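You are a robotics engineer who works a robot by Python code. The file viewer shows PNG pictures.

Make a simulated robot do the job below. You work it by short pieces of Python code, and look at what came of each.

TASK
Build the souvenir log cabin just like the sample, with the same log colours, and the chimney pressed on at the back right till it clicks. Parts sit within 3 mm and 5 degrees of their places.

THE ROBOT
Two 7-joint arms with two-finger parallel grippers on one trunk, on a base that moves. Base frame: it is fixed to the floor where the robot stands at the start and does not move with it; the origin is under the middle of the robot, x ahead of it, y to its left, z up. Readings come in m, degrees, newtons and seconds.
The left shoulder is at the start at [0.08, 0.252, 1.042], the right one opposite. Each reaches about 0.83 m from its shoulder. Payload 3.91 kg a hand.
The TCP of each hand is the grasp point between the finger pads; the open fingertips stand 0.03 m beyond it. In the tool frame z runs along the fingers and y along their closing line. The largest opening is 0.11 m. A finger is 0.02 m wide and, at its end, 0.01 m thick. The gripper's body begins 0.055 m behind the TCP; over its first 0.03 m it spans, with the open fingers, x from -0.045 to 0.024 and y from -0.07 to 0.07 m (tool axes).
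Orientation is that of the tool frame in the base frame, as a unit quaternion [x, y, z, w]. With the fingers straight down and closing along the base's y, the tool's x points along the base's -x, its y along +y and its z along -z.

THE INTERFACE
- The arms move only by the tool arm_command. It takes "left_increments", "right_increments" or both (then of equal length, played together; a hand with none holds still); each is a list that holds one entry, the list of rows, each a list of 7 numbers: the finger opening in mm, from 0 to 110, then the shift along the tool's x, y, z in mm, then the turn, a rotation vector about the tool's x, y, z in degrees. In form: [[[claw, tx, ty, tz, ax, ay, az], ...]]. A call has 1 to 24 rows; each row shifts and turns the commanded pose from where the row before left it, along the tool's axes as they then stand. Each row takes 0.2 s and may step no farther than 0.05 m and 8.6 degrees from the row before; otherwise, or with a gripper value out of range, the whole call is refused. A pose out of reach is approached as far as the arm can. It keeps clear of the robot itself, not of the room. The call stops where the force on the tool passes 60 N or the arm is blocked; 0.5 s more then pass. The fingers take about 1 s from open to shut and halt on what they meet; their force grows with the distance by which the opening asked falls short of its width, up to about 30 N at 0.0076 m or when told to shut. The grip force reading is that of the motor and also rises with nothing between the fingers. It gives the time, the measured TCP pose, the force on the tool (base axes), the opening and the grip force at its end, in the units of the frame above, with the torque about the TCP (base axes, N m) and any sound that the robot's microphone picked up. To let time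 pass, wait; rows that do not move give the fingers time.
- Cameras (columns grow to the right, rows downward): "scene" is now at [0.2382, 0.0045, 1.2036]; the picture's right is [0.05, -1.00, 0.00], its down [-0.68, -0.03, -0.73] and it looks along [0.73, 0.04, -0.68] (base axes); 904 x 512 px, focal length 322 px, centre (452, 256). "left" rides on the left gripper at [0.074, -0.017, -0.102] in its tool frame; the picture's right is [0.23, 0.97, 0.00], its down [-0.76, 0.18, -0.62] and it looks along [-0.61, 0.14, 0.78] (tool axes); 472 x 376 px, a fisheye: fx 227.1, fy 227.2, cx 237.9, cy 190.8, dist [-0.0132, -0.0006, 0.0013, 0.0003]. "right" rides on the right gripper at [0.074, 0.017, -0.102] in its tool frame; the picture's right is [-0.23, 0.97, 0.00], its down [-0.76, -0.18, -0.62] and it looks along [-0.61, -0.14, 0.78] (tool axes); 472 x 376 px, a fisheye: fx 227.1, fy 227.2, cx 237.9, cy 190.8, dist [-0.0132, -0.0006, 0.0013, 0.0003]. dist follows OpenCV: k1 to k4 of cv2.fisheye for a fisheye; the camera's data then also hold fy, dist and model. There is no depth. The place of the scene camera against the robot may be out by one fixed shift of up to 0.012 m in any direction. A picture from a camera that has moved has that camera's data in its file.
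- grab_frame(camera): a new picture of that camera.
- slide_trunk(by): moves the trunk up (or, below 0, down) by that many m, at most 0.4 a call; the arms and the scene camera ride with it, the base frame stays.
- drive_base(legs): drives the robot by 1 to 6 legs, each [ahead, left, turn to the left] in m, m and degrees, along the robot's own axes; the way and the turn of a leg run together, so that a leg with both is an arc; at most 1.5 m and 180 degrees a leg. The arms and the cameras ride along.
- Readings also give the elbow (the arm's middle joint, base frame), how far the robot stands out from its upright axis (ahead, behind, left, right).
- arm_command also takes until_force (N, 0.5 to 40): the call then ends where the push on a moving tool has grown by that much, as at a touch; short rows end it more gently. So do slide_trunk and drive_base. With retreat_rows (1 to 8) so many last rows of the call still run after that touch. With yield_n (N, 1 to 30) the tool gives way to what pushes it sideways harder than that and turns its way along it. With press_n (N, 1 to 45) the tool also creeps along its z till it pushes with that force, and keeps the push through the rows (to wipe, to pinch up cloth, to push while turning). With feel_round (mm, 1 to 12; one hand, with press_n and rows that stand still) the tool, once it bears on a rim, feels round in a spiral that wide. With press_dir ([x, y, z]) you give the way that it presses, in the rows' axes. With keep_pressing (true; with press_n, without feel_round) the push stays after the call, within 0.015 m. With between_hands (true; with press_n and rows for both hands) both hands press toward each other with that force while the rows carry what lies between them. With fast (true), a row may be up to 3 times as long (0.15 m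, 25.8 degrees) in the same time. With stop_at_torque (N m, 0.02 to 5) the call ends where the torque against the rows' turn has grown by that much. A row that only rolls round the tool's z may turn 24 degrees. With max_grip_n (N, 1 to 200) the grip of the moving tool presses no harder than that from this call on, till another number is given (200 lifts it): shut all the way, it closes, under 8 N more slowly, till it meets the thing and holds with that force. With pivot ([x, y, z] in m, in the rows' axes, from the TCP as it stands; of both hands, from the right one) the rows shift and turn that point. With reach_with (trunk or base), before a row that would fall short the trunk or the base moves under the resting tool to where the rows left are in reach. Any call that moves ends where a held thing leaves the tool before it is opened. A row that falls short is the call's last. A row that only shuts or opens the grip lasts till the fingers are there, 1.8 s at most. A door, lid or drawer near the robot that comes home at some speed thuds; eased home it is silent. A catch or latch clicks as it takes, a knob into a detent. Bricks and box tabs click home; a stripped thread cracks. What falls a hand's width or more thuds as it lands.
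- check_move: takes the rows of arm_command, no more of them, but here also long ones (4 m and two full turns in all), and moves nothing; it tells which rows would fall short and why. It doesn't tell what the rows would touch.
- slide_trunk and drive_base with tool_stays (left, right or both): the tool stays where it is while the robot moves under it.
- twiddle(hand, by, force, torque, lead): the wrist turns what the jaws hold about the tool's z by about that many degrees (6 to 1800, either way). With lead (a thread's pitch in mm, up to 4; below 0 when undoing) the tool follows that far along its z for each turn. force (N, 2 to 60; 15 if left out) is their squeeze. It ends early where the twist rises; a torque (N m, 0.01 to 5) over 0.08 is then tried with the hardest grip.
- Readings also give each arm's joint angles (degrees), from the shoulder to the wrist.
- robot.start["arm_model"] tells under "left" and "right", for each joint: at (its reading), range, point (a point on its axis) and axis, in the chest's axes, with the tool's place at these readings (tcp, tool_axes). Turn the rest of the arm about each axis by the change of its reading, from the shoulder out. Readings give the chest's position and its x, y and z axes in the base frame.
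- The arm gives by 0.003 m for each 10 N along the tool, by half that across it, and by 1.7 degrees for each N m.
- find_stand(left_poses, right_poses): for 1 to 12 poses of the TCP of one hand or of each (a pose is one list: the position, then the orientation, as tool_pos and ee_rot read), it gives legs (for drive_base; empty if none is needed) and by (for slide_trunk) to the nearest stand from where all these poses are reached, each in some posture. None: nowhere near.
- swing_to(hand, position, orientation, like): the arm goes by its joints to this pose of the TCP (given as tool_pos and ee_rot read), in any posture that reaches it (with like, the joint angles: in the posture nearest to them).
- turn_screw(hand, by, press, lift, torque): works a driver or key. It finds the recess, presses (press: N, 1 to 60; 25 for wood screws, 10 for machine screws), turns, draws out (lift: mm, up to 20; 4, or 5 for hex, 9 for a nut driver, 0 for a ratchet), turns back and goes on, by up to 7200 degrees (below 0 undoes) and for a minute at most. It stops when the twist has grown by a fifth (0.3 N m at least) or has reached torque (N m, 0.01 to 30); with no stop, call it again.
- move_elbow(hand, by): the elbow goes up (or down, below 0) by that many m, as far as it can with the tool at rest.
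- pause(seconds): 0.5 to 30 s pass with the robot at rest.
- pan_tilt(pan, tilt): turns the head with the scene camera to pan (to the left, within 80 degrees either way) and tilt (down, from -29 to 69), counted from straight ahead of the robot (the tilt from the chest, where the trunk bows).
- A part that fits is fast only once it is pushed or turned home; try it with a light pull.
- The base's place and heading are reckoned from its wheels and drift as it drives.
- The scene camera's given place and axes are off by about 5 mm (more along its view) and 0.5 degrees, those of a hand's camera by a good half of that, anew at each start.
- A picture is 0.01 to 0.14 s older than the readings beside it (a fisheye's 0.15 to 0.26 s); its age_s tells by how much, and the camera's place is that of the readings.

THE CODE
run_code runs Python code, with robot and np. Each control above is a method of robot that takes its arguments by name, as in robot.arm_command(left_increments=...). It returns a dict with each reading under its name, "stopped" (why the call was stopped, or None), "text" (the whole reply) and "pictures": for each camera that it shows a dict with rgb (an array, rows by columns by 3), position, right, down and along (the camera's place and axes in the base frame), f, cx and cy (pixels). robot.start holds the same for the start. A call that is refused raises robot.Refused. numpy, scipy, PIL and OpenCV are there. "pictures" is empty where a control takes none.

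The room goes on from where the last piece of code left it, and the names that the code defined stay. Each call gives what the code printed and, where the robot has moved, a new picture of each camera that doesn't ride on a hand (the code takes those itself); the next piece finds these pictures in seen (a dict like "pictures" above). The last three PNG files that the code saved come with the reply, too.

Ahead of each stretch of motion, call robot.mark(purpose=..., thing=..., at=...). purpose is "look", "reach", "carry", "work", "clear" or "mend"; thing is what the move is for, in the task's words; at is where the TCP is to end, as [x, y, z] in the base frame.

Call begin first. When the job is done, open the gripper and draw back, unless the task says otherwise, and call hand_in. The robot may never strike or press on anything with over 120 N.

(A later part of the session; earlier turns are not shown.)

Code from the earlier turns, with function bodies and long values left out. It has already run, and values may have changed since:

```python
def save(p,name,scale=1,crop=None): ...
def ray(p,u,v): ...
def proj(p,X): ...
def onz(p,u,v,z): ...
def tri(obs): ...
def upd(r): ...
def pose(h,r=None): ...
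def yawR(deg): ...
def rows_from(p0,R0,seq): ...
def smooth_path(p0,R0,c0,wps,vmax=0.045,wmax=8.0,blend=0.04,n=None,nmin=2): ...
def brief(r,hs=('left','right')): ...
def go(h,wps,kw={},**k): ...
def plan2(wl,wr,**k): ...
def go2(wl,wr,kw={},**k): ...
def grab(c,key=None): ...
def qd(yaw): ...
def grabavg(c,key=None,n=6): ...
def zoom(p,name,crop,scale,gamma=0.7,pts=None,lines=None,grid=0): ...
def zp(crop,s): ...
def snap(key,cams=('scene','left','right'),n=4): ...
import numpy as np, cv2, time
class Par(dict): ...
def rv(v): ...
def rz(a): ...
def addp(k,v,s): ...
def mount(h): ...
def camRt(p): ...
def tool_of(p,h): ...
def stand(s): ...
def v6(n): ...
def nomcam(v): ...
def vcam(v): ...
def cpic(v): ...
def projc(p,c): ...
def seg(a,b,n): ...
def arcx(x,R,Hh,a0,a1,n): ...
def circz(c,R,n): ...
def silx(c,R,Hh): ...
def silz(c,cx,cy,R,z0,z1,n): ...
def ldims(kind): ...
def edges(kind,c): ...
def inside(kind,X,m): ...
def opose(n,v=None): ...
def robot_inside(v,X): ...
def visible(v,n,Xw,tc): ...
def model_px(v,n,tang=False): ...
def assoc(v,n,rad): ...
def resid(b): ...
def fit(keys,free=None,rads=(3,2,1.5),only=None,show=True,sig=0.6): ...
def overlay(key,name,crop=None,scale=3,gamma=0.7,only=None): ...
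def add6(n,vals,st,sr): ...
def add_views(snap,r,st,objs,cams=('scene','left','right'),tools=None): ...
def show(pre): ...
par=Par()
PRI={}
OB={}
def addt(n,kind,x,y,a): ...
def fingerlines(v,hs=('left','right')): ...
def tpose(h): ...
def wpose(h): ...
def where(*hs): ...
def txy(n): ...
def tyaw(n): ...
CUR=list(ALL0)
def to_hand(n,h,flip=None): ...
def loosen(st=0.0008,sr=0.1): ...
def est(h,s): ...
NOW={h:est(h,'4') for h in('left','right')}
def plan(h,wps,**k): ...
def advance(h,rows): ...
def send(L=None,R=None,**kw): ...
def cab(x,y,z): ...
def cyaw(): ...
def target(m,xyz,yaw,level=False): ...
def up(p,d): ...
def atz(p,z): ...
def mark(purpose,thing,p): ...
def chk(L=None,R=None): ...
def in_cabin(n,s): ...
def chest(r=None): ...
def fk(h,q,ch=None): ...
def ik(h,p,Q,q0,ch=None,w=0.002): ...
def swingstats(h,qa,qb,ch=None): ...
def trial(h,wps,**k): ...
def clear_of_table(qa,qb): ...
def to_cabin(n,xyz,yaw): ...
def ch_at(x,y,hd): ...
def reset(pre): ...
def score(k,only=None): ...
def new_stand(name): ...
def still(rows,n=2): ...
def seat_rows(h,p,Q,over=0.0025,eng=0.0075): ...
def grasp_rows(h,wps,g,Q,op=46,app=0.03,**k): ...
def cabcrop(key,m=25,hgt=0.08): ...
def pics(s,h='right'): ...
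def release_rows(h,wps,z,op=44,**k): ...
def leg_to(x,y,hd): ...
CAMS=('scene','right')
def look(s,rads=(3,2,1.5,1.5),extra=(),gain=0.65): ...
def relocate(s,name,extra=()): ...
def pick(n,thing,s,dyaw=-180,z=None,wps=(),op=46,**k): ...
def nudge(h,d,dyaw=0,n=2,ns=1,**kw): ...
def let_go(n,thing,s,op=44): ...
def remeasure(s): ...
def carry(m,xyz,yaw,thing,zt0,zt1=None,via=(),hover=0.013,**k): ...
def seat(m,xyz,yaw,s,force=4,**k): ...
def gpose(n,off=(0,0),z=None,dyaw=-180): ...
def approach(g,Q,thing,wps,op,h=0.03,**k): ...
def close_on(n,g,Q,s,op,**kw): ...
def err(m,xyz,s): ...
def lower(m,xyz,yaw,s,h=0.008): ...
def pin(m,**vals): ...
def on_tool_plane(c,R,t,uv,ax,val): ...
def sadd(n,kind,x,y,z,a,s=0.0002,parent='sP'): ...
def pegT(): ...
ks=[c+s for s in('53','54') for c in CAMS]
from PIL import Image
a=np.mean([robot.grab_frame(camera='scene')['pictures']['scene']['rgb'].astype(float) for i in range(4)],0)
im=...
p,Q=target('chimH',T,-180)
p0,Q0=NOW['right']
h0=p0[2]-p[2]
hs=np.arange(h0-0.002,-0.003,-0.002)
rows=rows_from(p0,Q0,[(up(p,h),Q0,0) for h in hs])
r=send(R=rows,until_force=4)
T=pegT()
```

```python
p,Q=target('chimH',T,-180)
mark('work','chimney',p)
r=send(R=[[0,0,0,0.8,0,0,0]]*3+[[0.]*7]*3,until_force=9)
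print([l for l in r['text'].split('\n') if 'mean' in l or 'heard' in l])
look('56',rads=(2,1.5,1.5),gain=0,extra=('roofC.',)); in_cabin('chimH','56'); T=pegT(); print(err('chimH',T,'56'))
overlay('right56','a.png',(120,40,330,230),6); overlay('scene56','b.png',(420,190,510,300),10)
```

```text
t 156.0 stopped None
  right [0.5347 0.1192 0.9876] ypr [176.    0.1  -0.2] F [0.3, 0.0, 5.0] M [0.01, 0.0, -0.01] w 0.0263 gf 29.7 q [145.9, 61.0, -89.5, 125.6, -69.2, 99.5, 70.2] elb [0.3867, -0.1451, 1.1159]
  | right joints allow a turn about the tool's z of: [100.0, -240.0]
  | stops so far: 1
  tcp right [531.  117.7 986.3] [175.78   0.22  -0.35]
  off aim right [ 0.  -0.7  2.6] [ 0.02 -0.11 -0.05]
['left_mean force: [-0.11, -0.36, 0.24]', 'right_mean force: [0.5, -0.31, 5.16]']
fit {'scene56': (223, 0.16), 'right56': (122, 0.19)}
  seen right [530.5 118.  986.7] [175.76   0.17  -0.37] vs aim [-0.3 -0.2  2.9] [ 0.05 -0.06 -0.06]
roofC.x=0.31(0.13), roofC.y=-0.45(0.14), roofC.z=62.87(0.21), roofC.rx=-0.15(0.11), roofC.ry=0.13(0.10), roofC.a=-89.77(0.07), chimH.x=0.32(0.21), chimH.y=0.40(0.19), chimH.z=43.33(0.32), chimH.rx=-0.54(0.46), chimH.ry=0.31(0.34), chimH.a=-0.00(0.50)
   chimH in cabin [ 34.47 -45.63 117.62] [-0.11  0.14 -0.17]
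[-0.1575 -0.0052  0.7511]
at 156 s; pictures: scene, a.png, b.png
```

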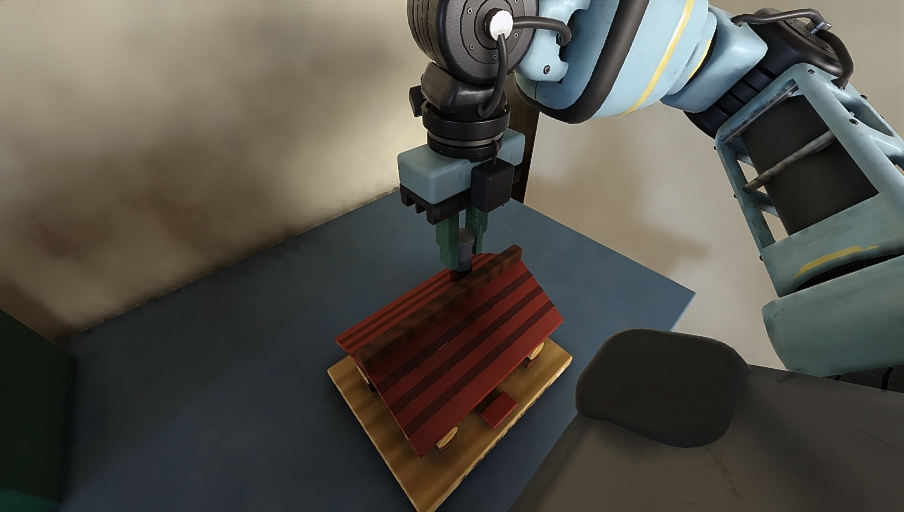

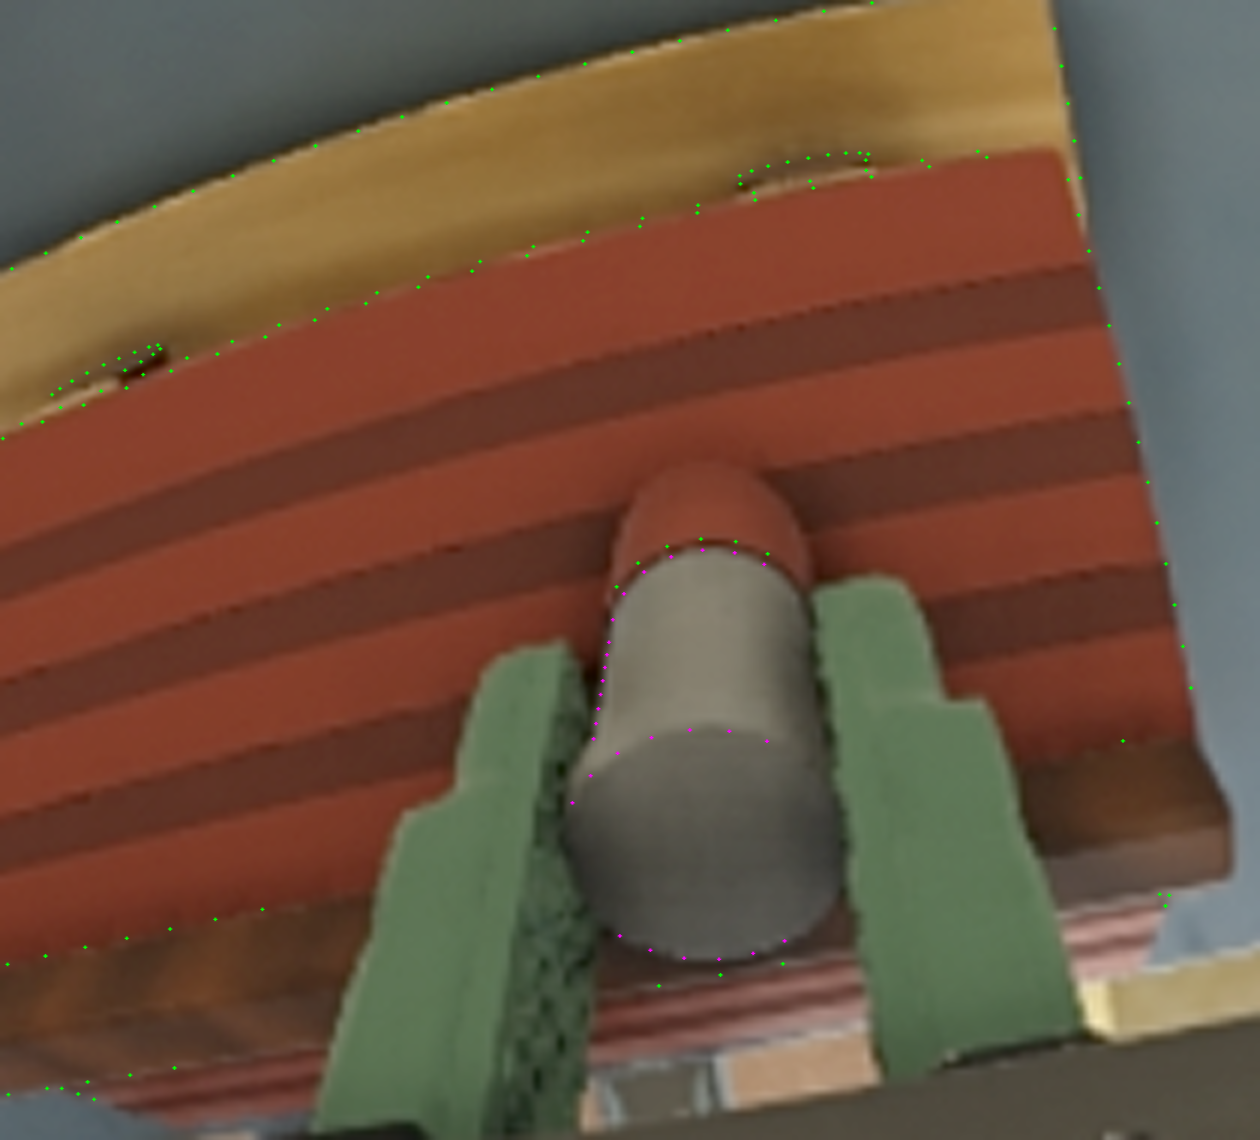

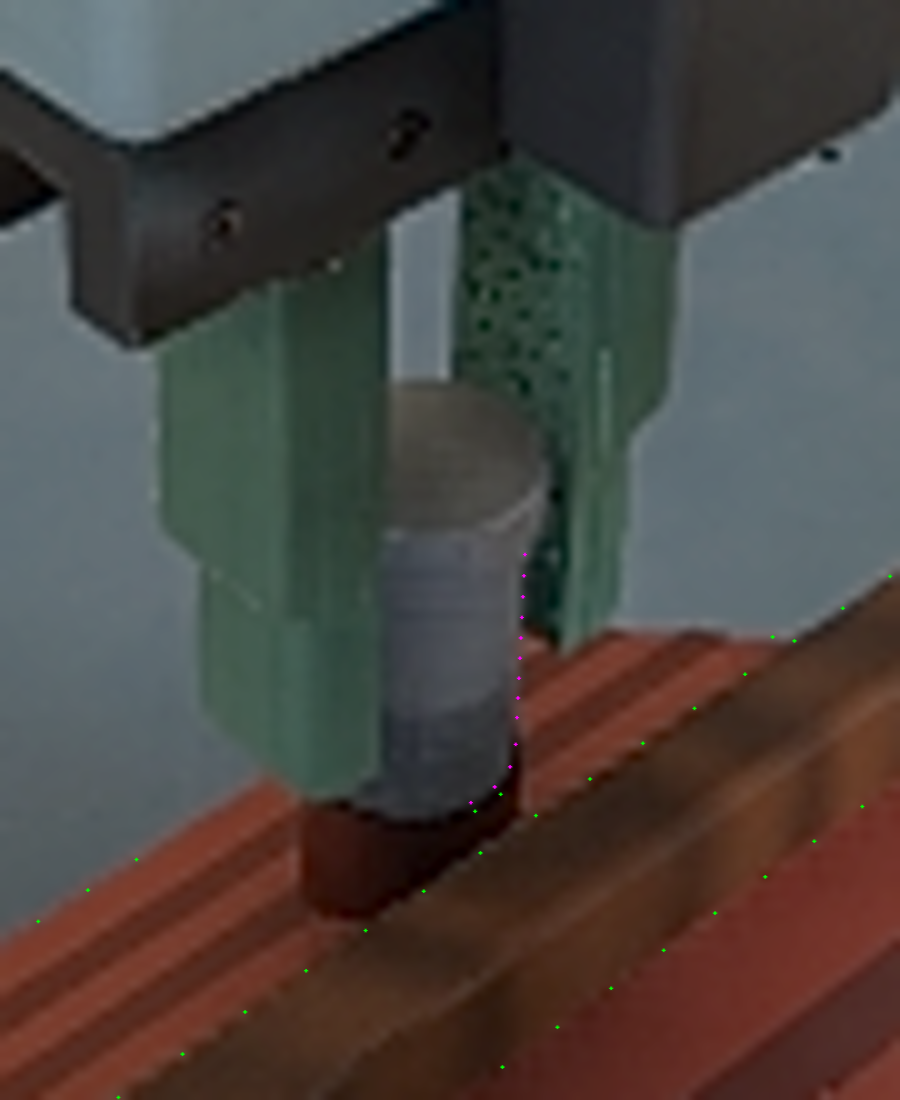

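```python
for n in CUR:
    if OB[n]['on']=='cabin':
        try:
            t,a=v6(n); print(n,(t*1000).round(1),np.degrees(a).round(1))
        except Exception as e: print(n,e)
print({k:round(float(v)*1000,1) for k,v in par.items() if '.' not in k})
print(CUR)
```

```text
dsBC [ -0.3 -70.   11.9] [ 0.   0.2 -0.5]
dsAC [-0.2 70.2 12.1] [0.  0.1 0.1]
llFC [-45.1   0.   23.9] [ 0.   0.2 89.9]
llBC [44.9 -0.  24.1] [-0.1 -0.1 90. ]
lsBC [ -0.4 -70.   35.9] [-0.   0.1 -0.3]
lsAC [-0.6 70.4 36. ] [-0.   0.1 -0. ]
dl1C [-45.2   0.4  48.3] [-0.1  0.  90.2]
dl2C [44.3  0.5 48.4] [-0.  -0.  90.2]
gLC [-0.6 70.4 60.4] [-0.2 -0.1  0.1]
gRC [  0.1 -69.3  59.8] [ 0.1 -0.1 -0.4]
roofC [ 0.3 -0.4 62.9] [ -0.1   0.1 -89.8]
{'zt': 797.6, 'R': 12.6, 'Hh': 11.6, 'HS': 73.1, 'HL': 98.1, 'SS': 45.1, 'SL': 70.0, 'W': 12.4, 'F': 6.2, 'Pa': 99.6, 'Pb': 125.2, 'Ph': 22.5, 'Ox': -0.3, 'Oy': -0.1, 'GH': 73.2, 'GT': 8.1, 'GA': 51.6, 'GB': 6.0, 'RL': 105.2, 'RW': 77.1, 'RA': 56.0, 'RB': 7.2, 'Rt': 5.0, 'Rrt': 6.4, 'Rrh': 69.9, 'Rrl': 105.0, 'Kx': 45.2, 'Ky': 34.0, 'Kz': 54.2, 'KR': 12.9, 'Kr': 4.1, 'Kh': 14.0, 'CR': 12.0, 'CR2': 13.4, 'CH': 42.9, 'Cc': 6.0, 'Oz': 5.6, 'Pr': 2.9, 'Rrb': 1.8}
['plate', 'sillF', 'sillB', 'dsBC', 'dsAC', 'llFC', 'llBC', 'lsBC', 'lsAC', 'dl1C', 'dl2C', 'gLC', 'gRC', 'roofC', 'chimH']
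at 156 s; pictures: none, as the robot has not moved
```

```python
r=send(R=[[0,0,0,1.0,0,0,0]]*3+[[0.]*7]*2,until_force=12)
print([l for l in r['text'].split('\n') if 'mean' in l or 'heard' in l])
look('57',rads=(2,1.5,1.5),gain=0,extra=('roofC.',)); in_cabin('chimH','57'); T=pegT(); print(err('chimH',T,'57'))
overlay('right57','a.png',(120,40,330,230),6)
```

```text
t 157.2 stopped None
  right [0.5348 0.1192 0.9874] ypr [176.    0.2  -0.2] F [0.4, -1.6, 15.0] M [0.05, 0.03, 0.0] w 0.0263 gf 30.0 q [145.7, 61.1, -89.4, 125.6, -69.4, 99.5, 70.1] elb [0.3879, -0.1451, 1.1143]
  | right joints allow a turn about the tool's z of: [100.0, -240.0]
  | stops so far: 1
  tcp right [530.1 117.6 986.1] [175.73   0.33  -0.34]
  off aim right [-0.4 -0.7  5.4] [ 0.   -0.21 -0.1 ]
['left_mean force: [0.24, 0.06, -0.19]', 'right_mean force: [0.35, -1.33, 14.43]']
fit {'scene57': (229, 0.16), 'right57': (116, 0.18)}
  seen right [530.3 118.1 986.4] [175.71   0.32  -0.37] vs aim [-0.5 -0.2  5.7] [ 0.04 -0.2  -0.12]
roofC.x=0.17(0.13), roofC.y=-0.36(0.14), roofC.z=62.77(0.21), roofC.rx=-0.20(0.11), roofC.ry=0.14(0.10), roofC.a=-89.78(0.07), chimH.x=0.29(0.21), chimH.y=0.41(0.21), chimH.z=43.15(0.32), chimH.rx=-0.34(0.49), chimH.ry=0.54(0.38), chimH.a=-0.00(0.50)
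   chimH in cabin [ 34.34 -45.59 117.56] [-0.17  0.23  0.03]
[-0.1853 -0.0284  0.8292]
at 157 s; pictures: scene, a.png
```

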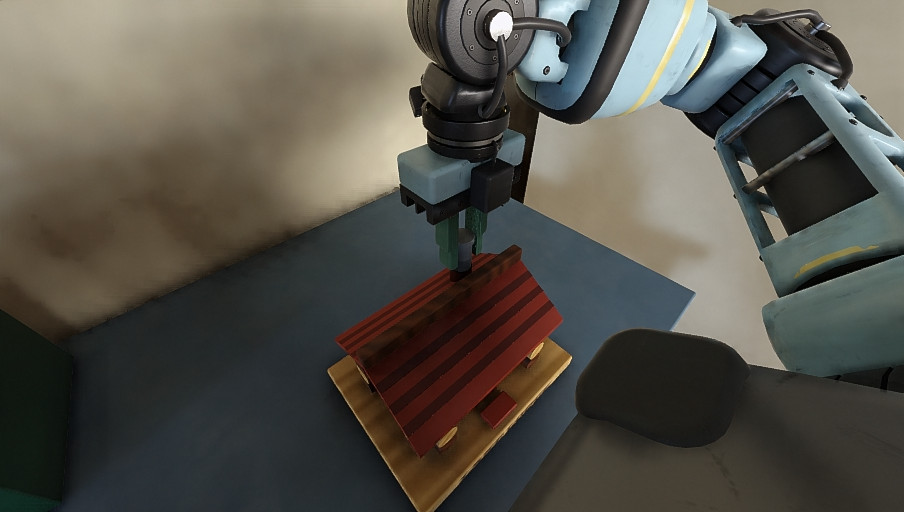

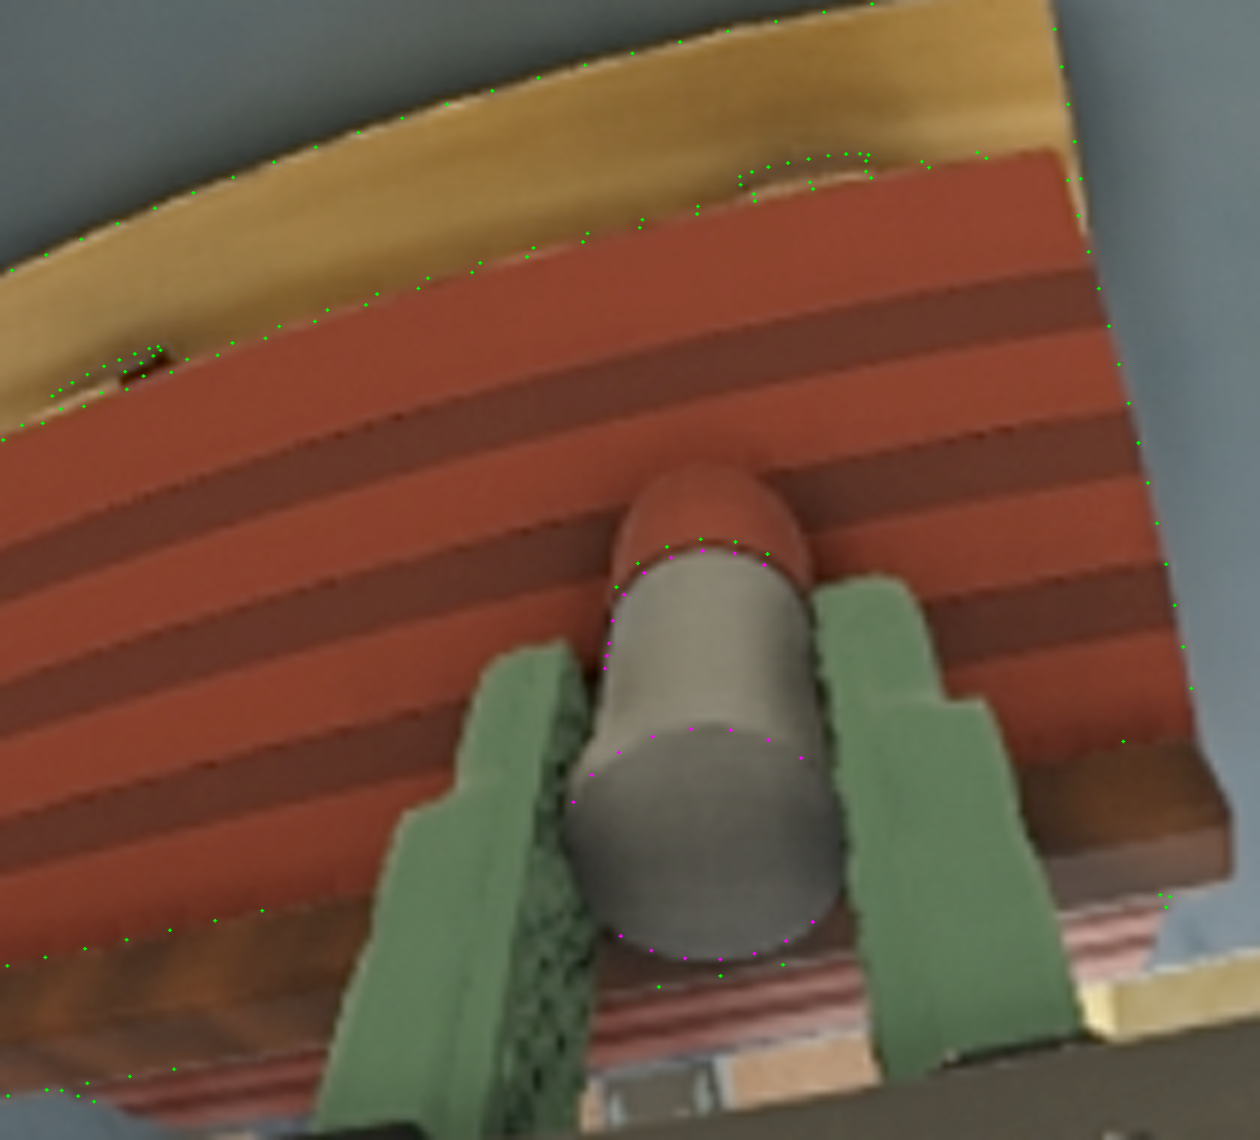

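```python
r=send(R=[[0,0,0,-2.6,0,0,0],[0,0,0,-2.2,0,0,0],[0,0,0,-1.1,0,0,0],[0,0,0,-0.8,0,0,0]]+[[0.]*7]*3)
print([l for l in r['text'].split('\n') if 'mean' in l or 'heard' in l])
for k in('x','y','z'): PRI['roofC.'+k]=(par['roofC.'+k],0.001)
for k in('rx','ry'): PRI['roofC.'+k]=(par['roofC.'+k],np.radians(1))
look('58',rads=(2,1.5,1.5),gain=0,extra=('roofC.',)); in_cabin('chimH','58'); T=pegT(); print(T*1000,err('chimH',T,'58'))
overlay('right58','a.png',(120,40,330,230),6); overlay('scene58','b.png',(420,190,510,300),10)
```

```text
t 158.7 stopped None
  right [0.5356 0.1181 0.9874] ypr [176.1   0.    0. ] F [-1.1, 0.6, -0.2] M [0.03, 0.01, 0.04] w 0.0263 gf 29.5 q [146.9, 60.8, -90.9, 125.2, -69.0, 99.3, 69.7] elb [0.3864, -0.1471, 1.1185]
  | right joints allow a turn about the tool's z of: [100.0, -240.0]
  | stops so far: 1
  tcp right [529.9 118.7 987.4] [175.87  -0.1   -0.06]
  off aim right [-0.1 -0.7 -0.6] [-0.24  0.23  0.04]
['left_mean force: [0.06, 0.44, 0.01]', 'right_mean force: [-0.03, 0.3, -1.28]']
fit {'scene58': (233, 0.18), 'right58': (126, 0.19)}
  seen right [531.1 118.3 987.6] [175.84  -0.03  -0.04] vs aim [0.3 0.  0.1] [-0.27  0.16  0.02]
roofC.x=0.46(0.13), roofC.y=-0.85(0.16), roofC.z=63.83(0.22), roofC.rx=-0.46(0.11), roofC.ry=-0.24(0.11), roofC.a=-89.61(0.07), chimH.x=0.31(0.21), chimH.y=0.41(0.20), chimH.z=43.22(0.32), chimH.rx=-0.45(0.51), chimH.ry=0.33(0.40), chimH.a=-0.00(0.50)
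   chimH in cabin [ 34.86 -45.59 118.61] [-0.03  0.35 -0.41]
[ 35.1955 -45.5848 117.9343] [-0.3326 -0.0011  0.6757]
at 159 s; pictures: scene, a.png, b.png
```

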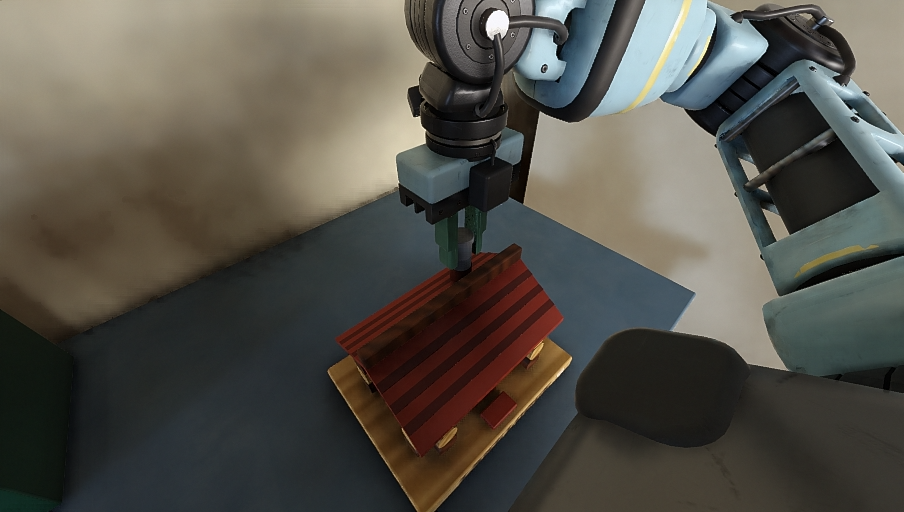

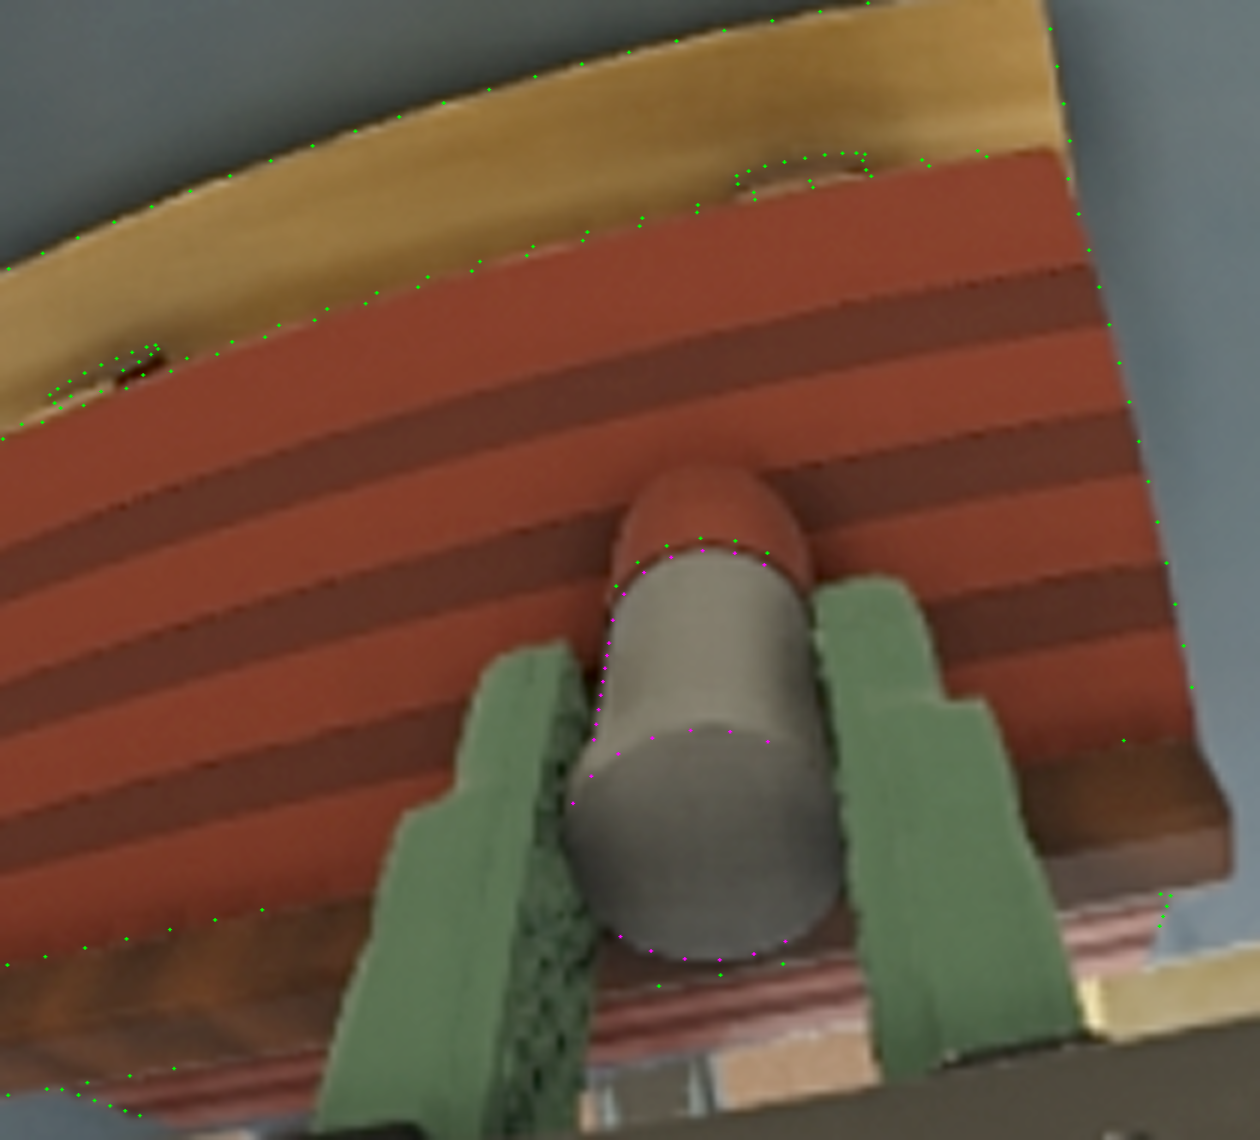

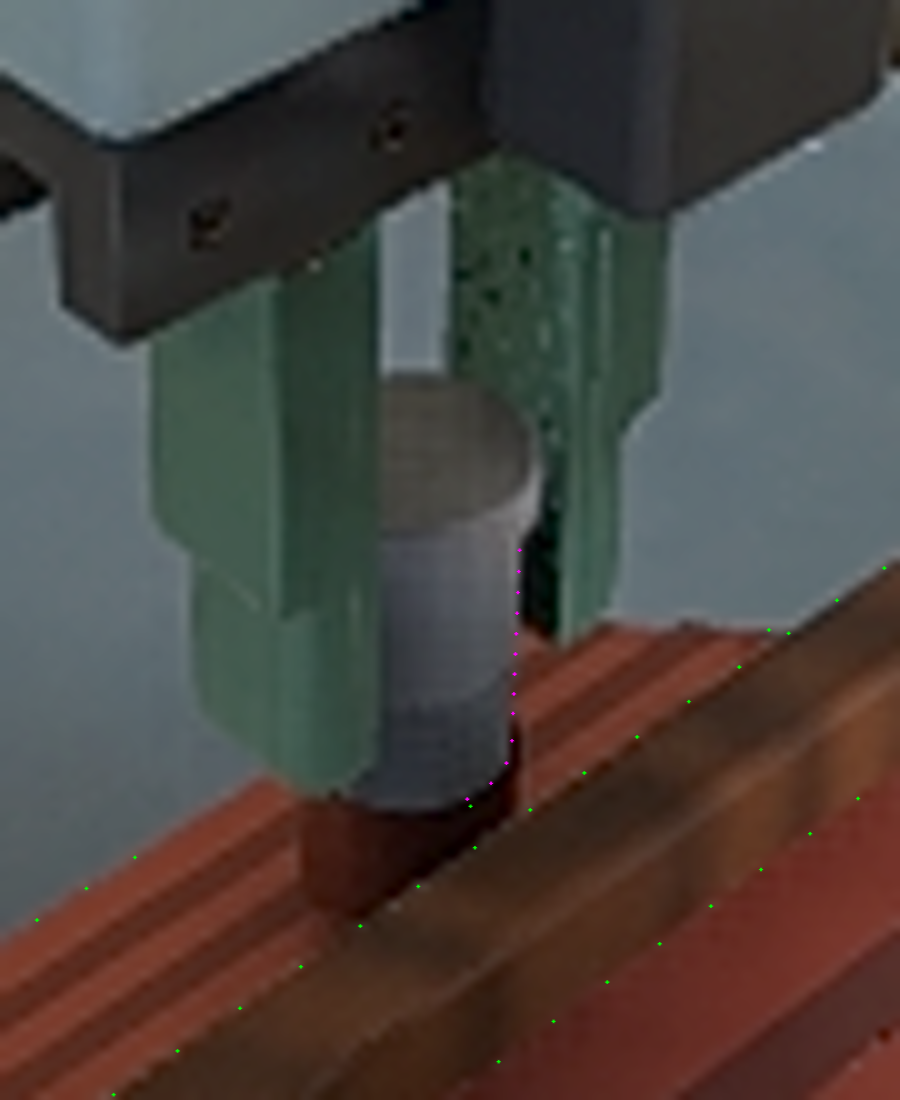

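```python
r=send(R=[[0,0,0,0.8,0,0,0],[0,0,0,0.6,0,0,0]])
look('59',rads=(2,1.5,1.5),gain=0,extra=('roofC.',)); in_cabin('chimH','59')
r=let_go('chim','chimney','59',op=48)
p0,Q0=NOW['right']; pe=np.array([0.575,-0.01,1.065])
rows=plan('right',[(atz(p0,1.06),Q0,48),(pe,Q0,48)],vmax=0.03,blend=0.025); assert chk(R=rows)
mark('clear','chimney',pe); r=send(R=rows)
look('60',extra=('roofC.','chimC.')); remeasure(['60'])
print(score('scene60'),score('right60'))
overlay('right60','a.png',(20,0,452,376),3); overlay('scene60','b.png',(310,200,590,512),4)
```

```text
t 159.3 stopped None
  right [0.5356 0.1181 0.9869] ypr [176.1  -0.1  -0.1] F [-0.3, -0.4, 0.4] M [0.11, -0.04, 0.01] w 0.0263 gf 29.5 q [146.8, 60.9, -90.8, 125.2, -69.0, 99.2, 69.7] elb [0.386, -0.1449, 1.1163]
  | right joints allow a turn about the tool's z of: [100.0, -240.0]
  | stops so far: 1
  tcp right [531.  117.4 986.4] [175.93  -0.09  -0.1 ]
  off aim right [ 0.4 -1.4  0. ] [-0.21  0.22  0.1 ]
fit {'scene59': (236, 0.19), 'right59': (123, 0.2)}
  seen right [531.5 117.7 986.8] [175.89  -0.08  -0.12] vs aim [ 0.6 -0.6  0.7] [-0.19  0.21  0.07]
roofC.x=0.71(0.13), roofC.y=-1.13(0.15), roofC.z=63.09(0.22), roofC.rx=-0.47(0.12), roofC.ry=-0.06(0.11), roofC.a=-89.66(0.07), chimH.x=0.33(0.21), chimH.y=0.38(0.19), chimH.z=43.21(0.32), chimH.rx=-0.32(0.46), chimH.ry=0.41(0.37), chimH.a=-0.00(0.50)
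   chimH in cabin [ 35.23 -46.07 117.82] [ 0.02  0.49 -0.2 ]
t 159.8 stopped None
  right [0.5358 0.1179 0.9862] ypr [176.1  -0.1  -0.1] F [-0.1, -0.5, -0.2] M [0.0, 0.01, 0.02] w 0.048 gf 0.0 q [146.7, 61.0, -90.9, 125.3, -69.1, 99.0, 69.7] elb [0.386, -0.1449, 1.1163]
  | right joints allow a turn about the tool's z of: [100.0, -240.0]
  | stops so far: 1
  tcp right [531.3 118.  985.4] [175.87  -0.1   -0.22]
  off aim right [ 0.7 -1.2 -0.9] [-0.09  0.22  0.05]
check 9 every row is in reach
t 162.1 stopped None
  right [ 0.5805 -0.009   1.0656] ypr [176.1  -0.1  -0.1] F [0.1, 0.0, -0.3] M [0.02, -0.03, 0.01] w 0.048 gf 0.1 q [151.3, 67.0, -86.9, 102.7, -71.5, 115.1, 43.9] elb [0.3523, -0.1601, 1.1161]
  | right joints allow a turn about the tool's z of: [130.0, -210.0]
  | stops so far: 1
  tcp right [ 575.6  -11.4 1065.9] [175.81  -0.07  -0.21]
  off aim right [ 0.8 -1.1  0.2] [-0.09  0.19 -0.02]
fit {'scene60': (275, 0.19), 'right60': (226, 0.24)}
  seen right [ 575.5  -10.8 1066.4] [175.8   -0.11  -0.29] vs aim [ 0.5 -0.8  1.4] [-0.02  0.22 -0.03]
roofC.x=0.40(0.13), roofC.y=-1.02(0.16), roofC.z=63.00(0.21), roofC.rx=-0.19(0.11), roofC.ry=-0.00(0.10), roofC.a=-89.79(0.07), chimC.x=34.58(0.43), chimC.y=-45.90(0.44), chimC.z=117.17(0.27), chimC.rx=0.13(0.61), chimC.ry=-0.00(0.56), chimC.a=0.02(1.50)
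   dsBC. [ -0.1 -69.9  11.9] [ 0.   0.2 -0.3]
   dsAC. [-0.3 70.1 12.1] [ 0.   0.2 -0.1]
   llFC. [-45.1  -0.3  23.9] [ 0.   0.1 89.9]
   llBC. [44.9 -0.4 24. ] [-0.1 -0.1 90. ]
   lsBC. [ -0.3 -70.1  35.9] [-0.   0.1 -0.4]
   lsAC. [-0.4 70.3 36. ] [-0.   0.1  0.2]
   dl1C. [-45.1   0.3  48.2] [-0.1 -0.1 90.3]
   dl2C. [44.4  0.1 48.3] [-0.  -0.1 90.2]
   gLC. [-0.6 70.4 60.4] [-0.2 -0.1  0.1]
   gRC. [  0.1 -69.3  59.8] [ 0.1 -0.1 -0.4]
   roofC. [ 0.4 -1.  63. ] [ -0.2  -0.  -89.8]
   chimC. [ 34.6 -45.9 117.2] [ 0.1 -0.   0. ]
{'plate': (52, 0.12), 'sillB': (5, 0.12), 'dsBC': (14, 0.13), 'dsAC': (16, 0.48), 'llBC': (11, 0.07), 'lsBC': (14, 0.07), 'lsAC': (14, 0.12), 'dl2C': (9, 0.17), 'roofC': (202, 0.24), 'chimC': (42, 0.13)} {'plate': (55, 0.19), 'sillF': (7, 0.3), 'sillB': (7, 1.23), 'dsBC': (17, 0.31), 'dsAC': (17, 0.17), 'llFC': (14, 0.26), 'llBC': (17, 0.24), 'lsBC': (12, 0.12), 'lsAC': (14, 0.16), 'dl1C': (13, 0.32), 'dl2C': (8, 0.29), 'roofC': (137, 0.33), 'chimC': (23, 0.13)}
at 162 s; pictures: scene, a.png, b.png
```

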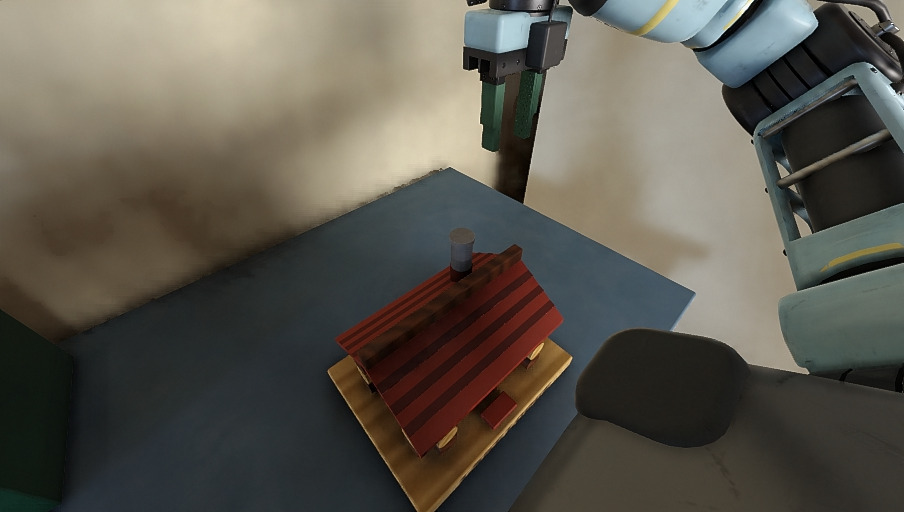

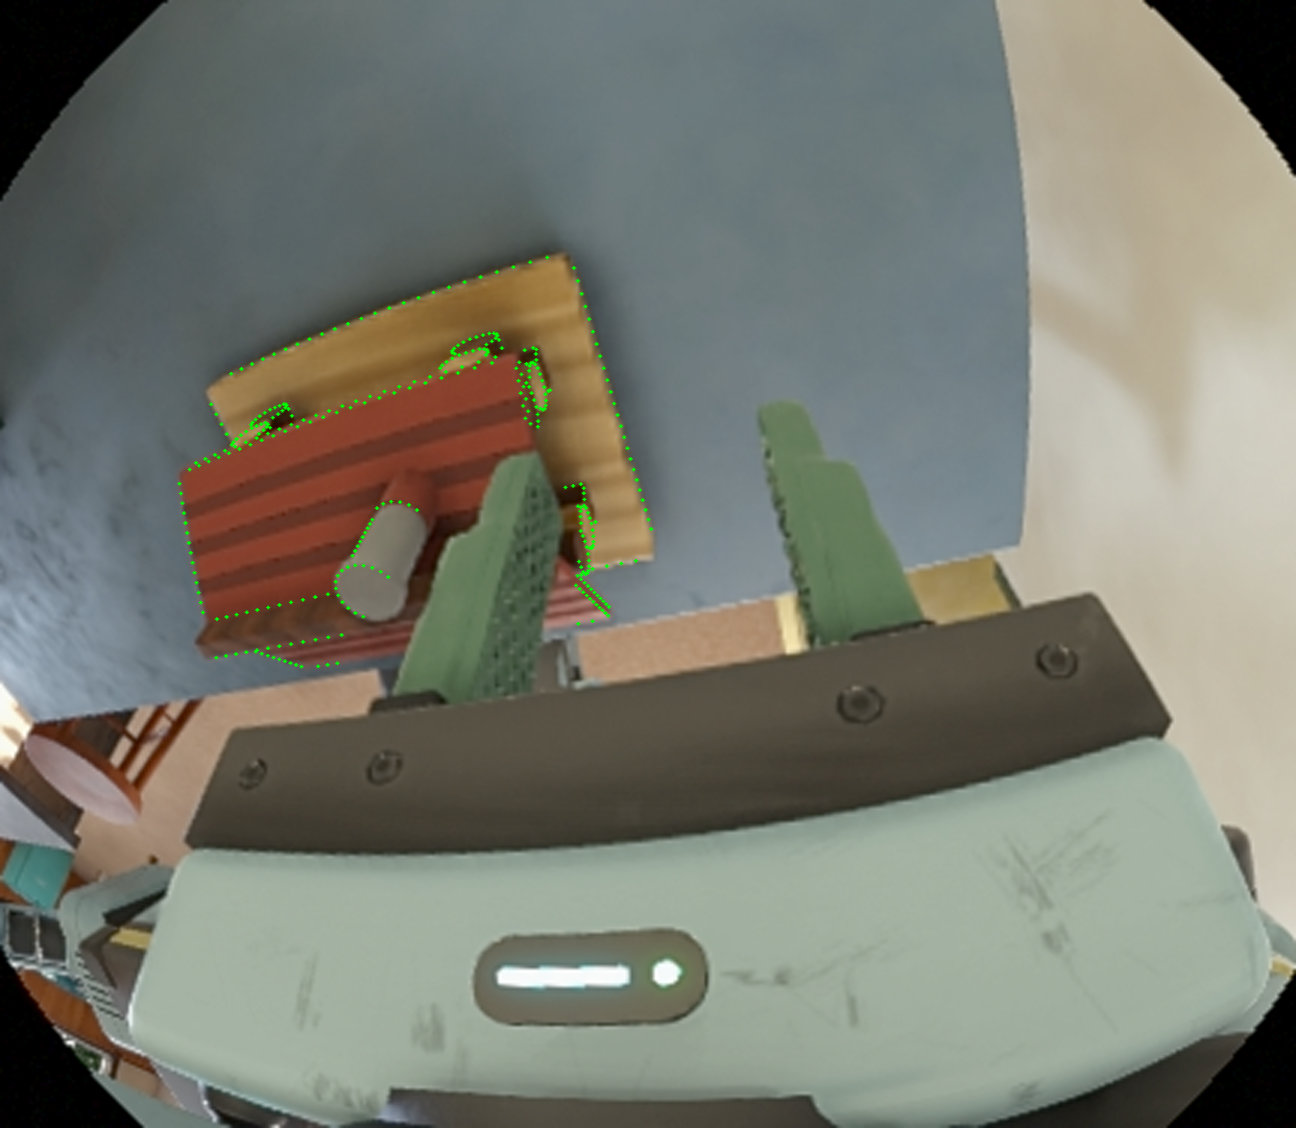

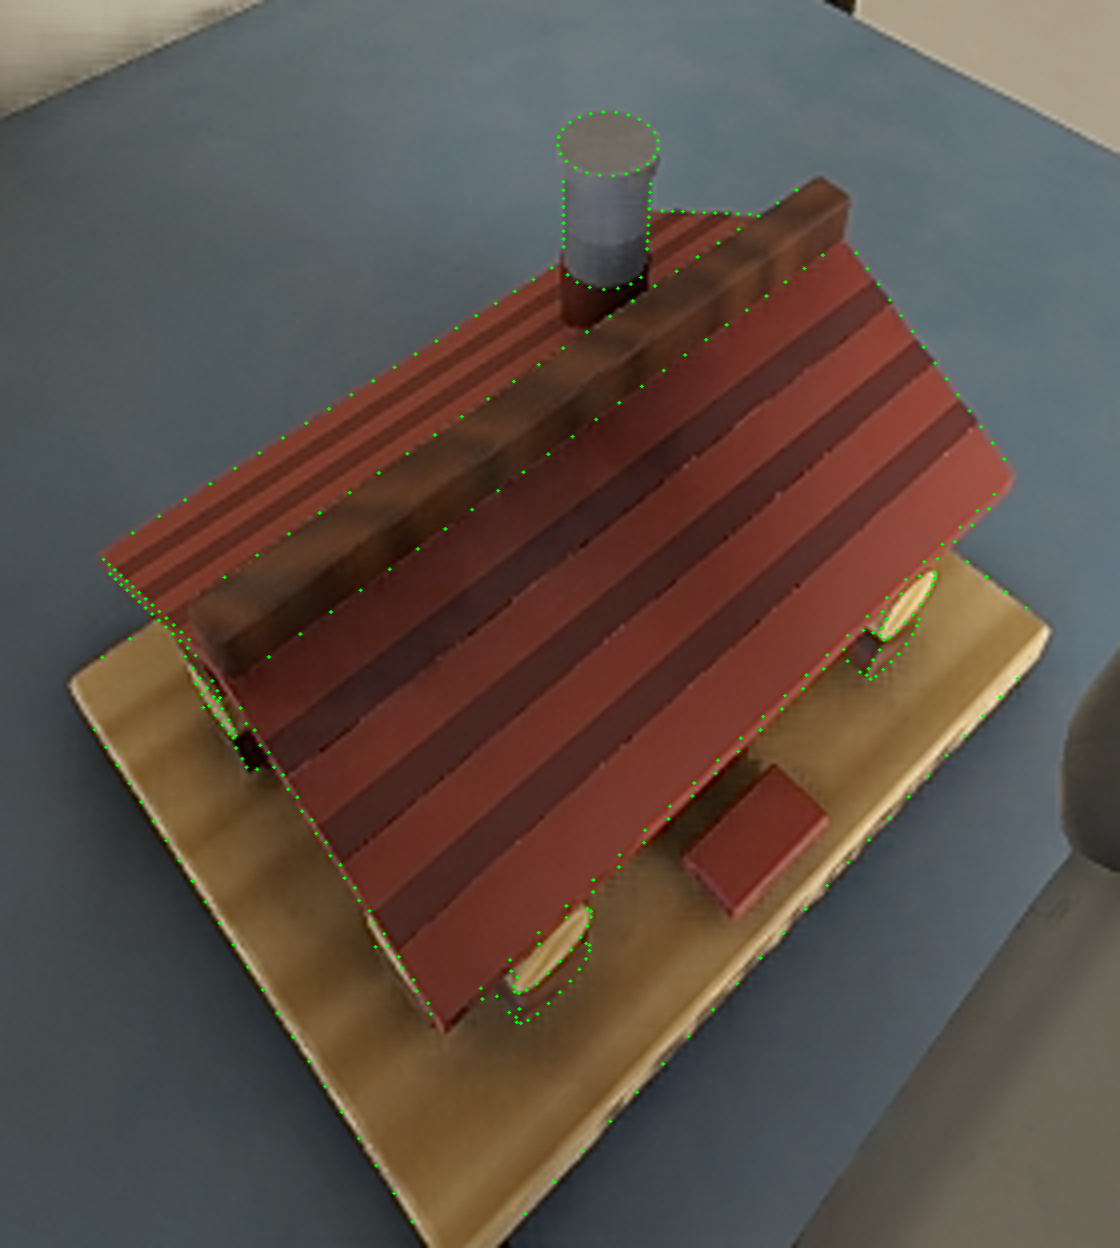

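```python
a=robot.grab_frame(camera='left')['pictures']['left']['rgb']; Image.fromarray(a).resize((1180,940),Image.BICUBIC).save('a.png')
Image.fromarray(robot.start['pictures']['scene']['rgb']).resize((1356,768),Image.BICUBIC).save('b.png')
```

```text
at 162 s; pictures: a.png, b.png
```

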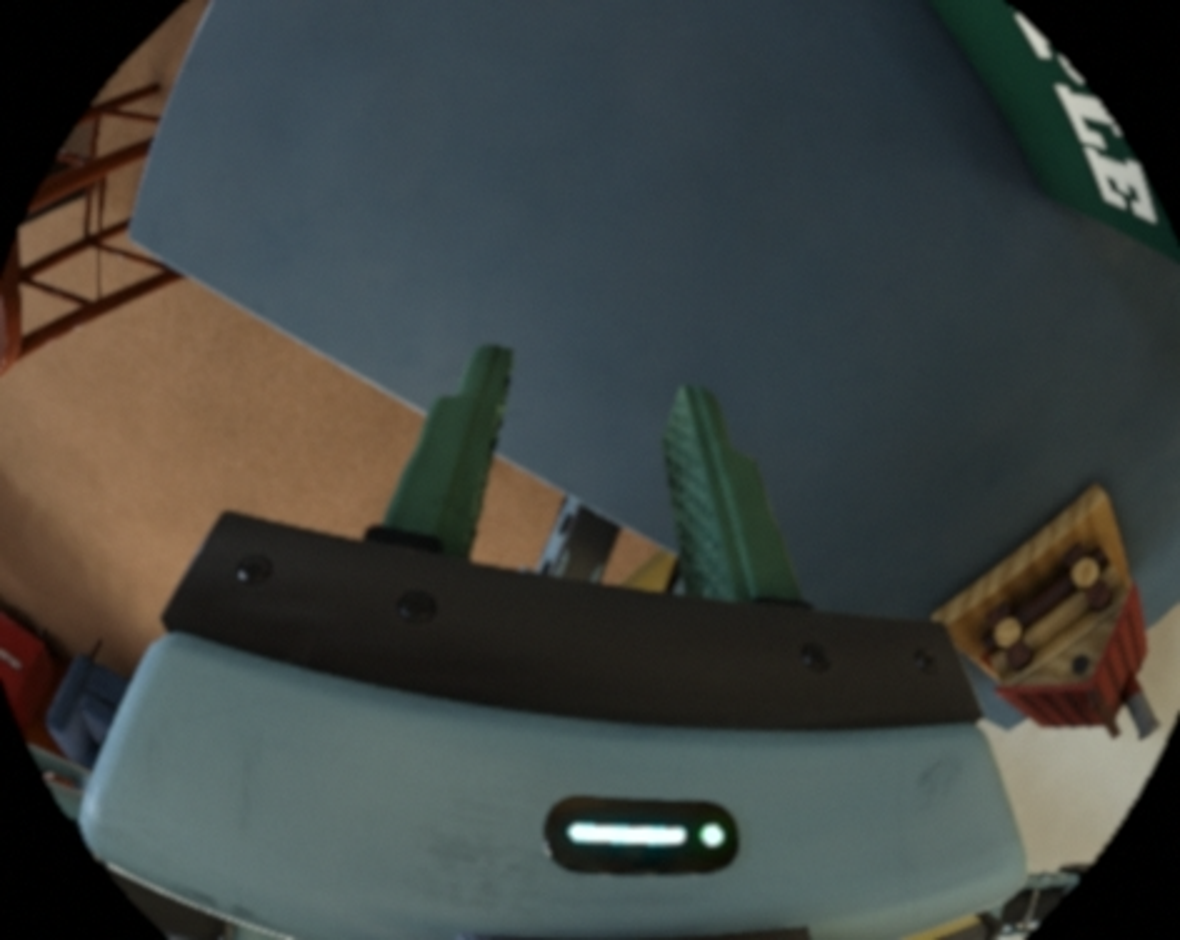

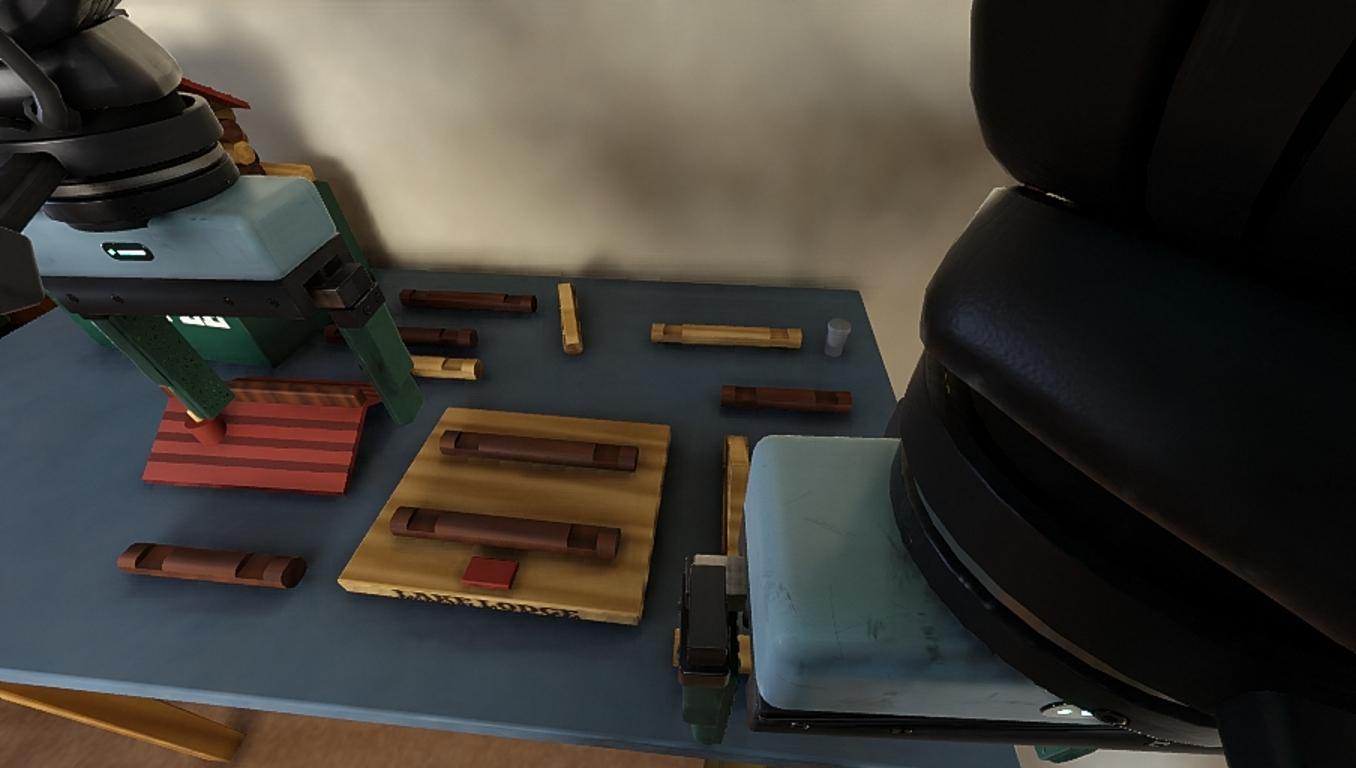

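Request:
hand_in()

```text
Handed in.
```

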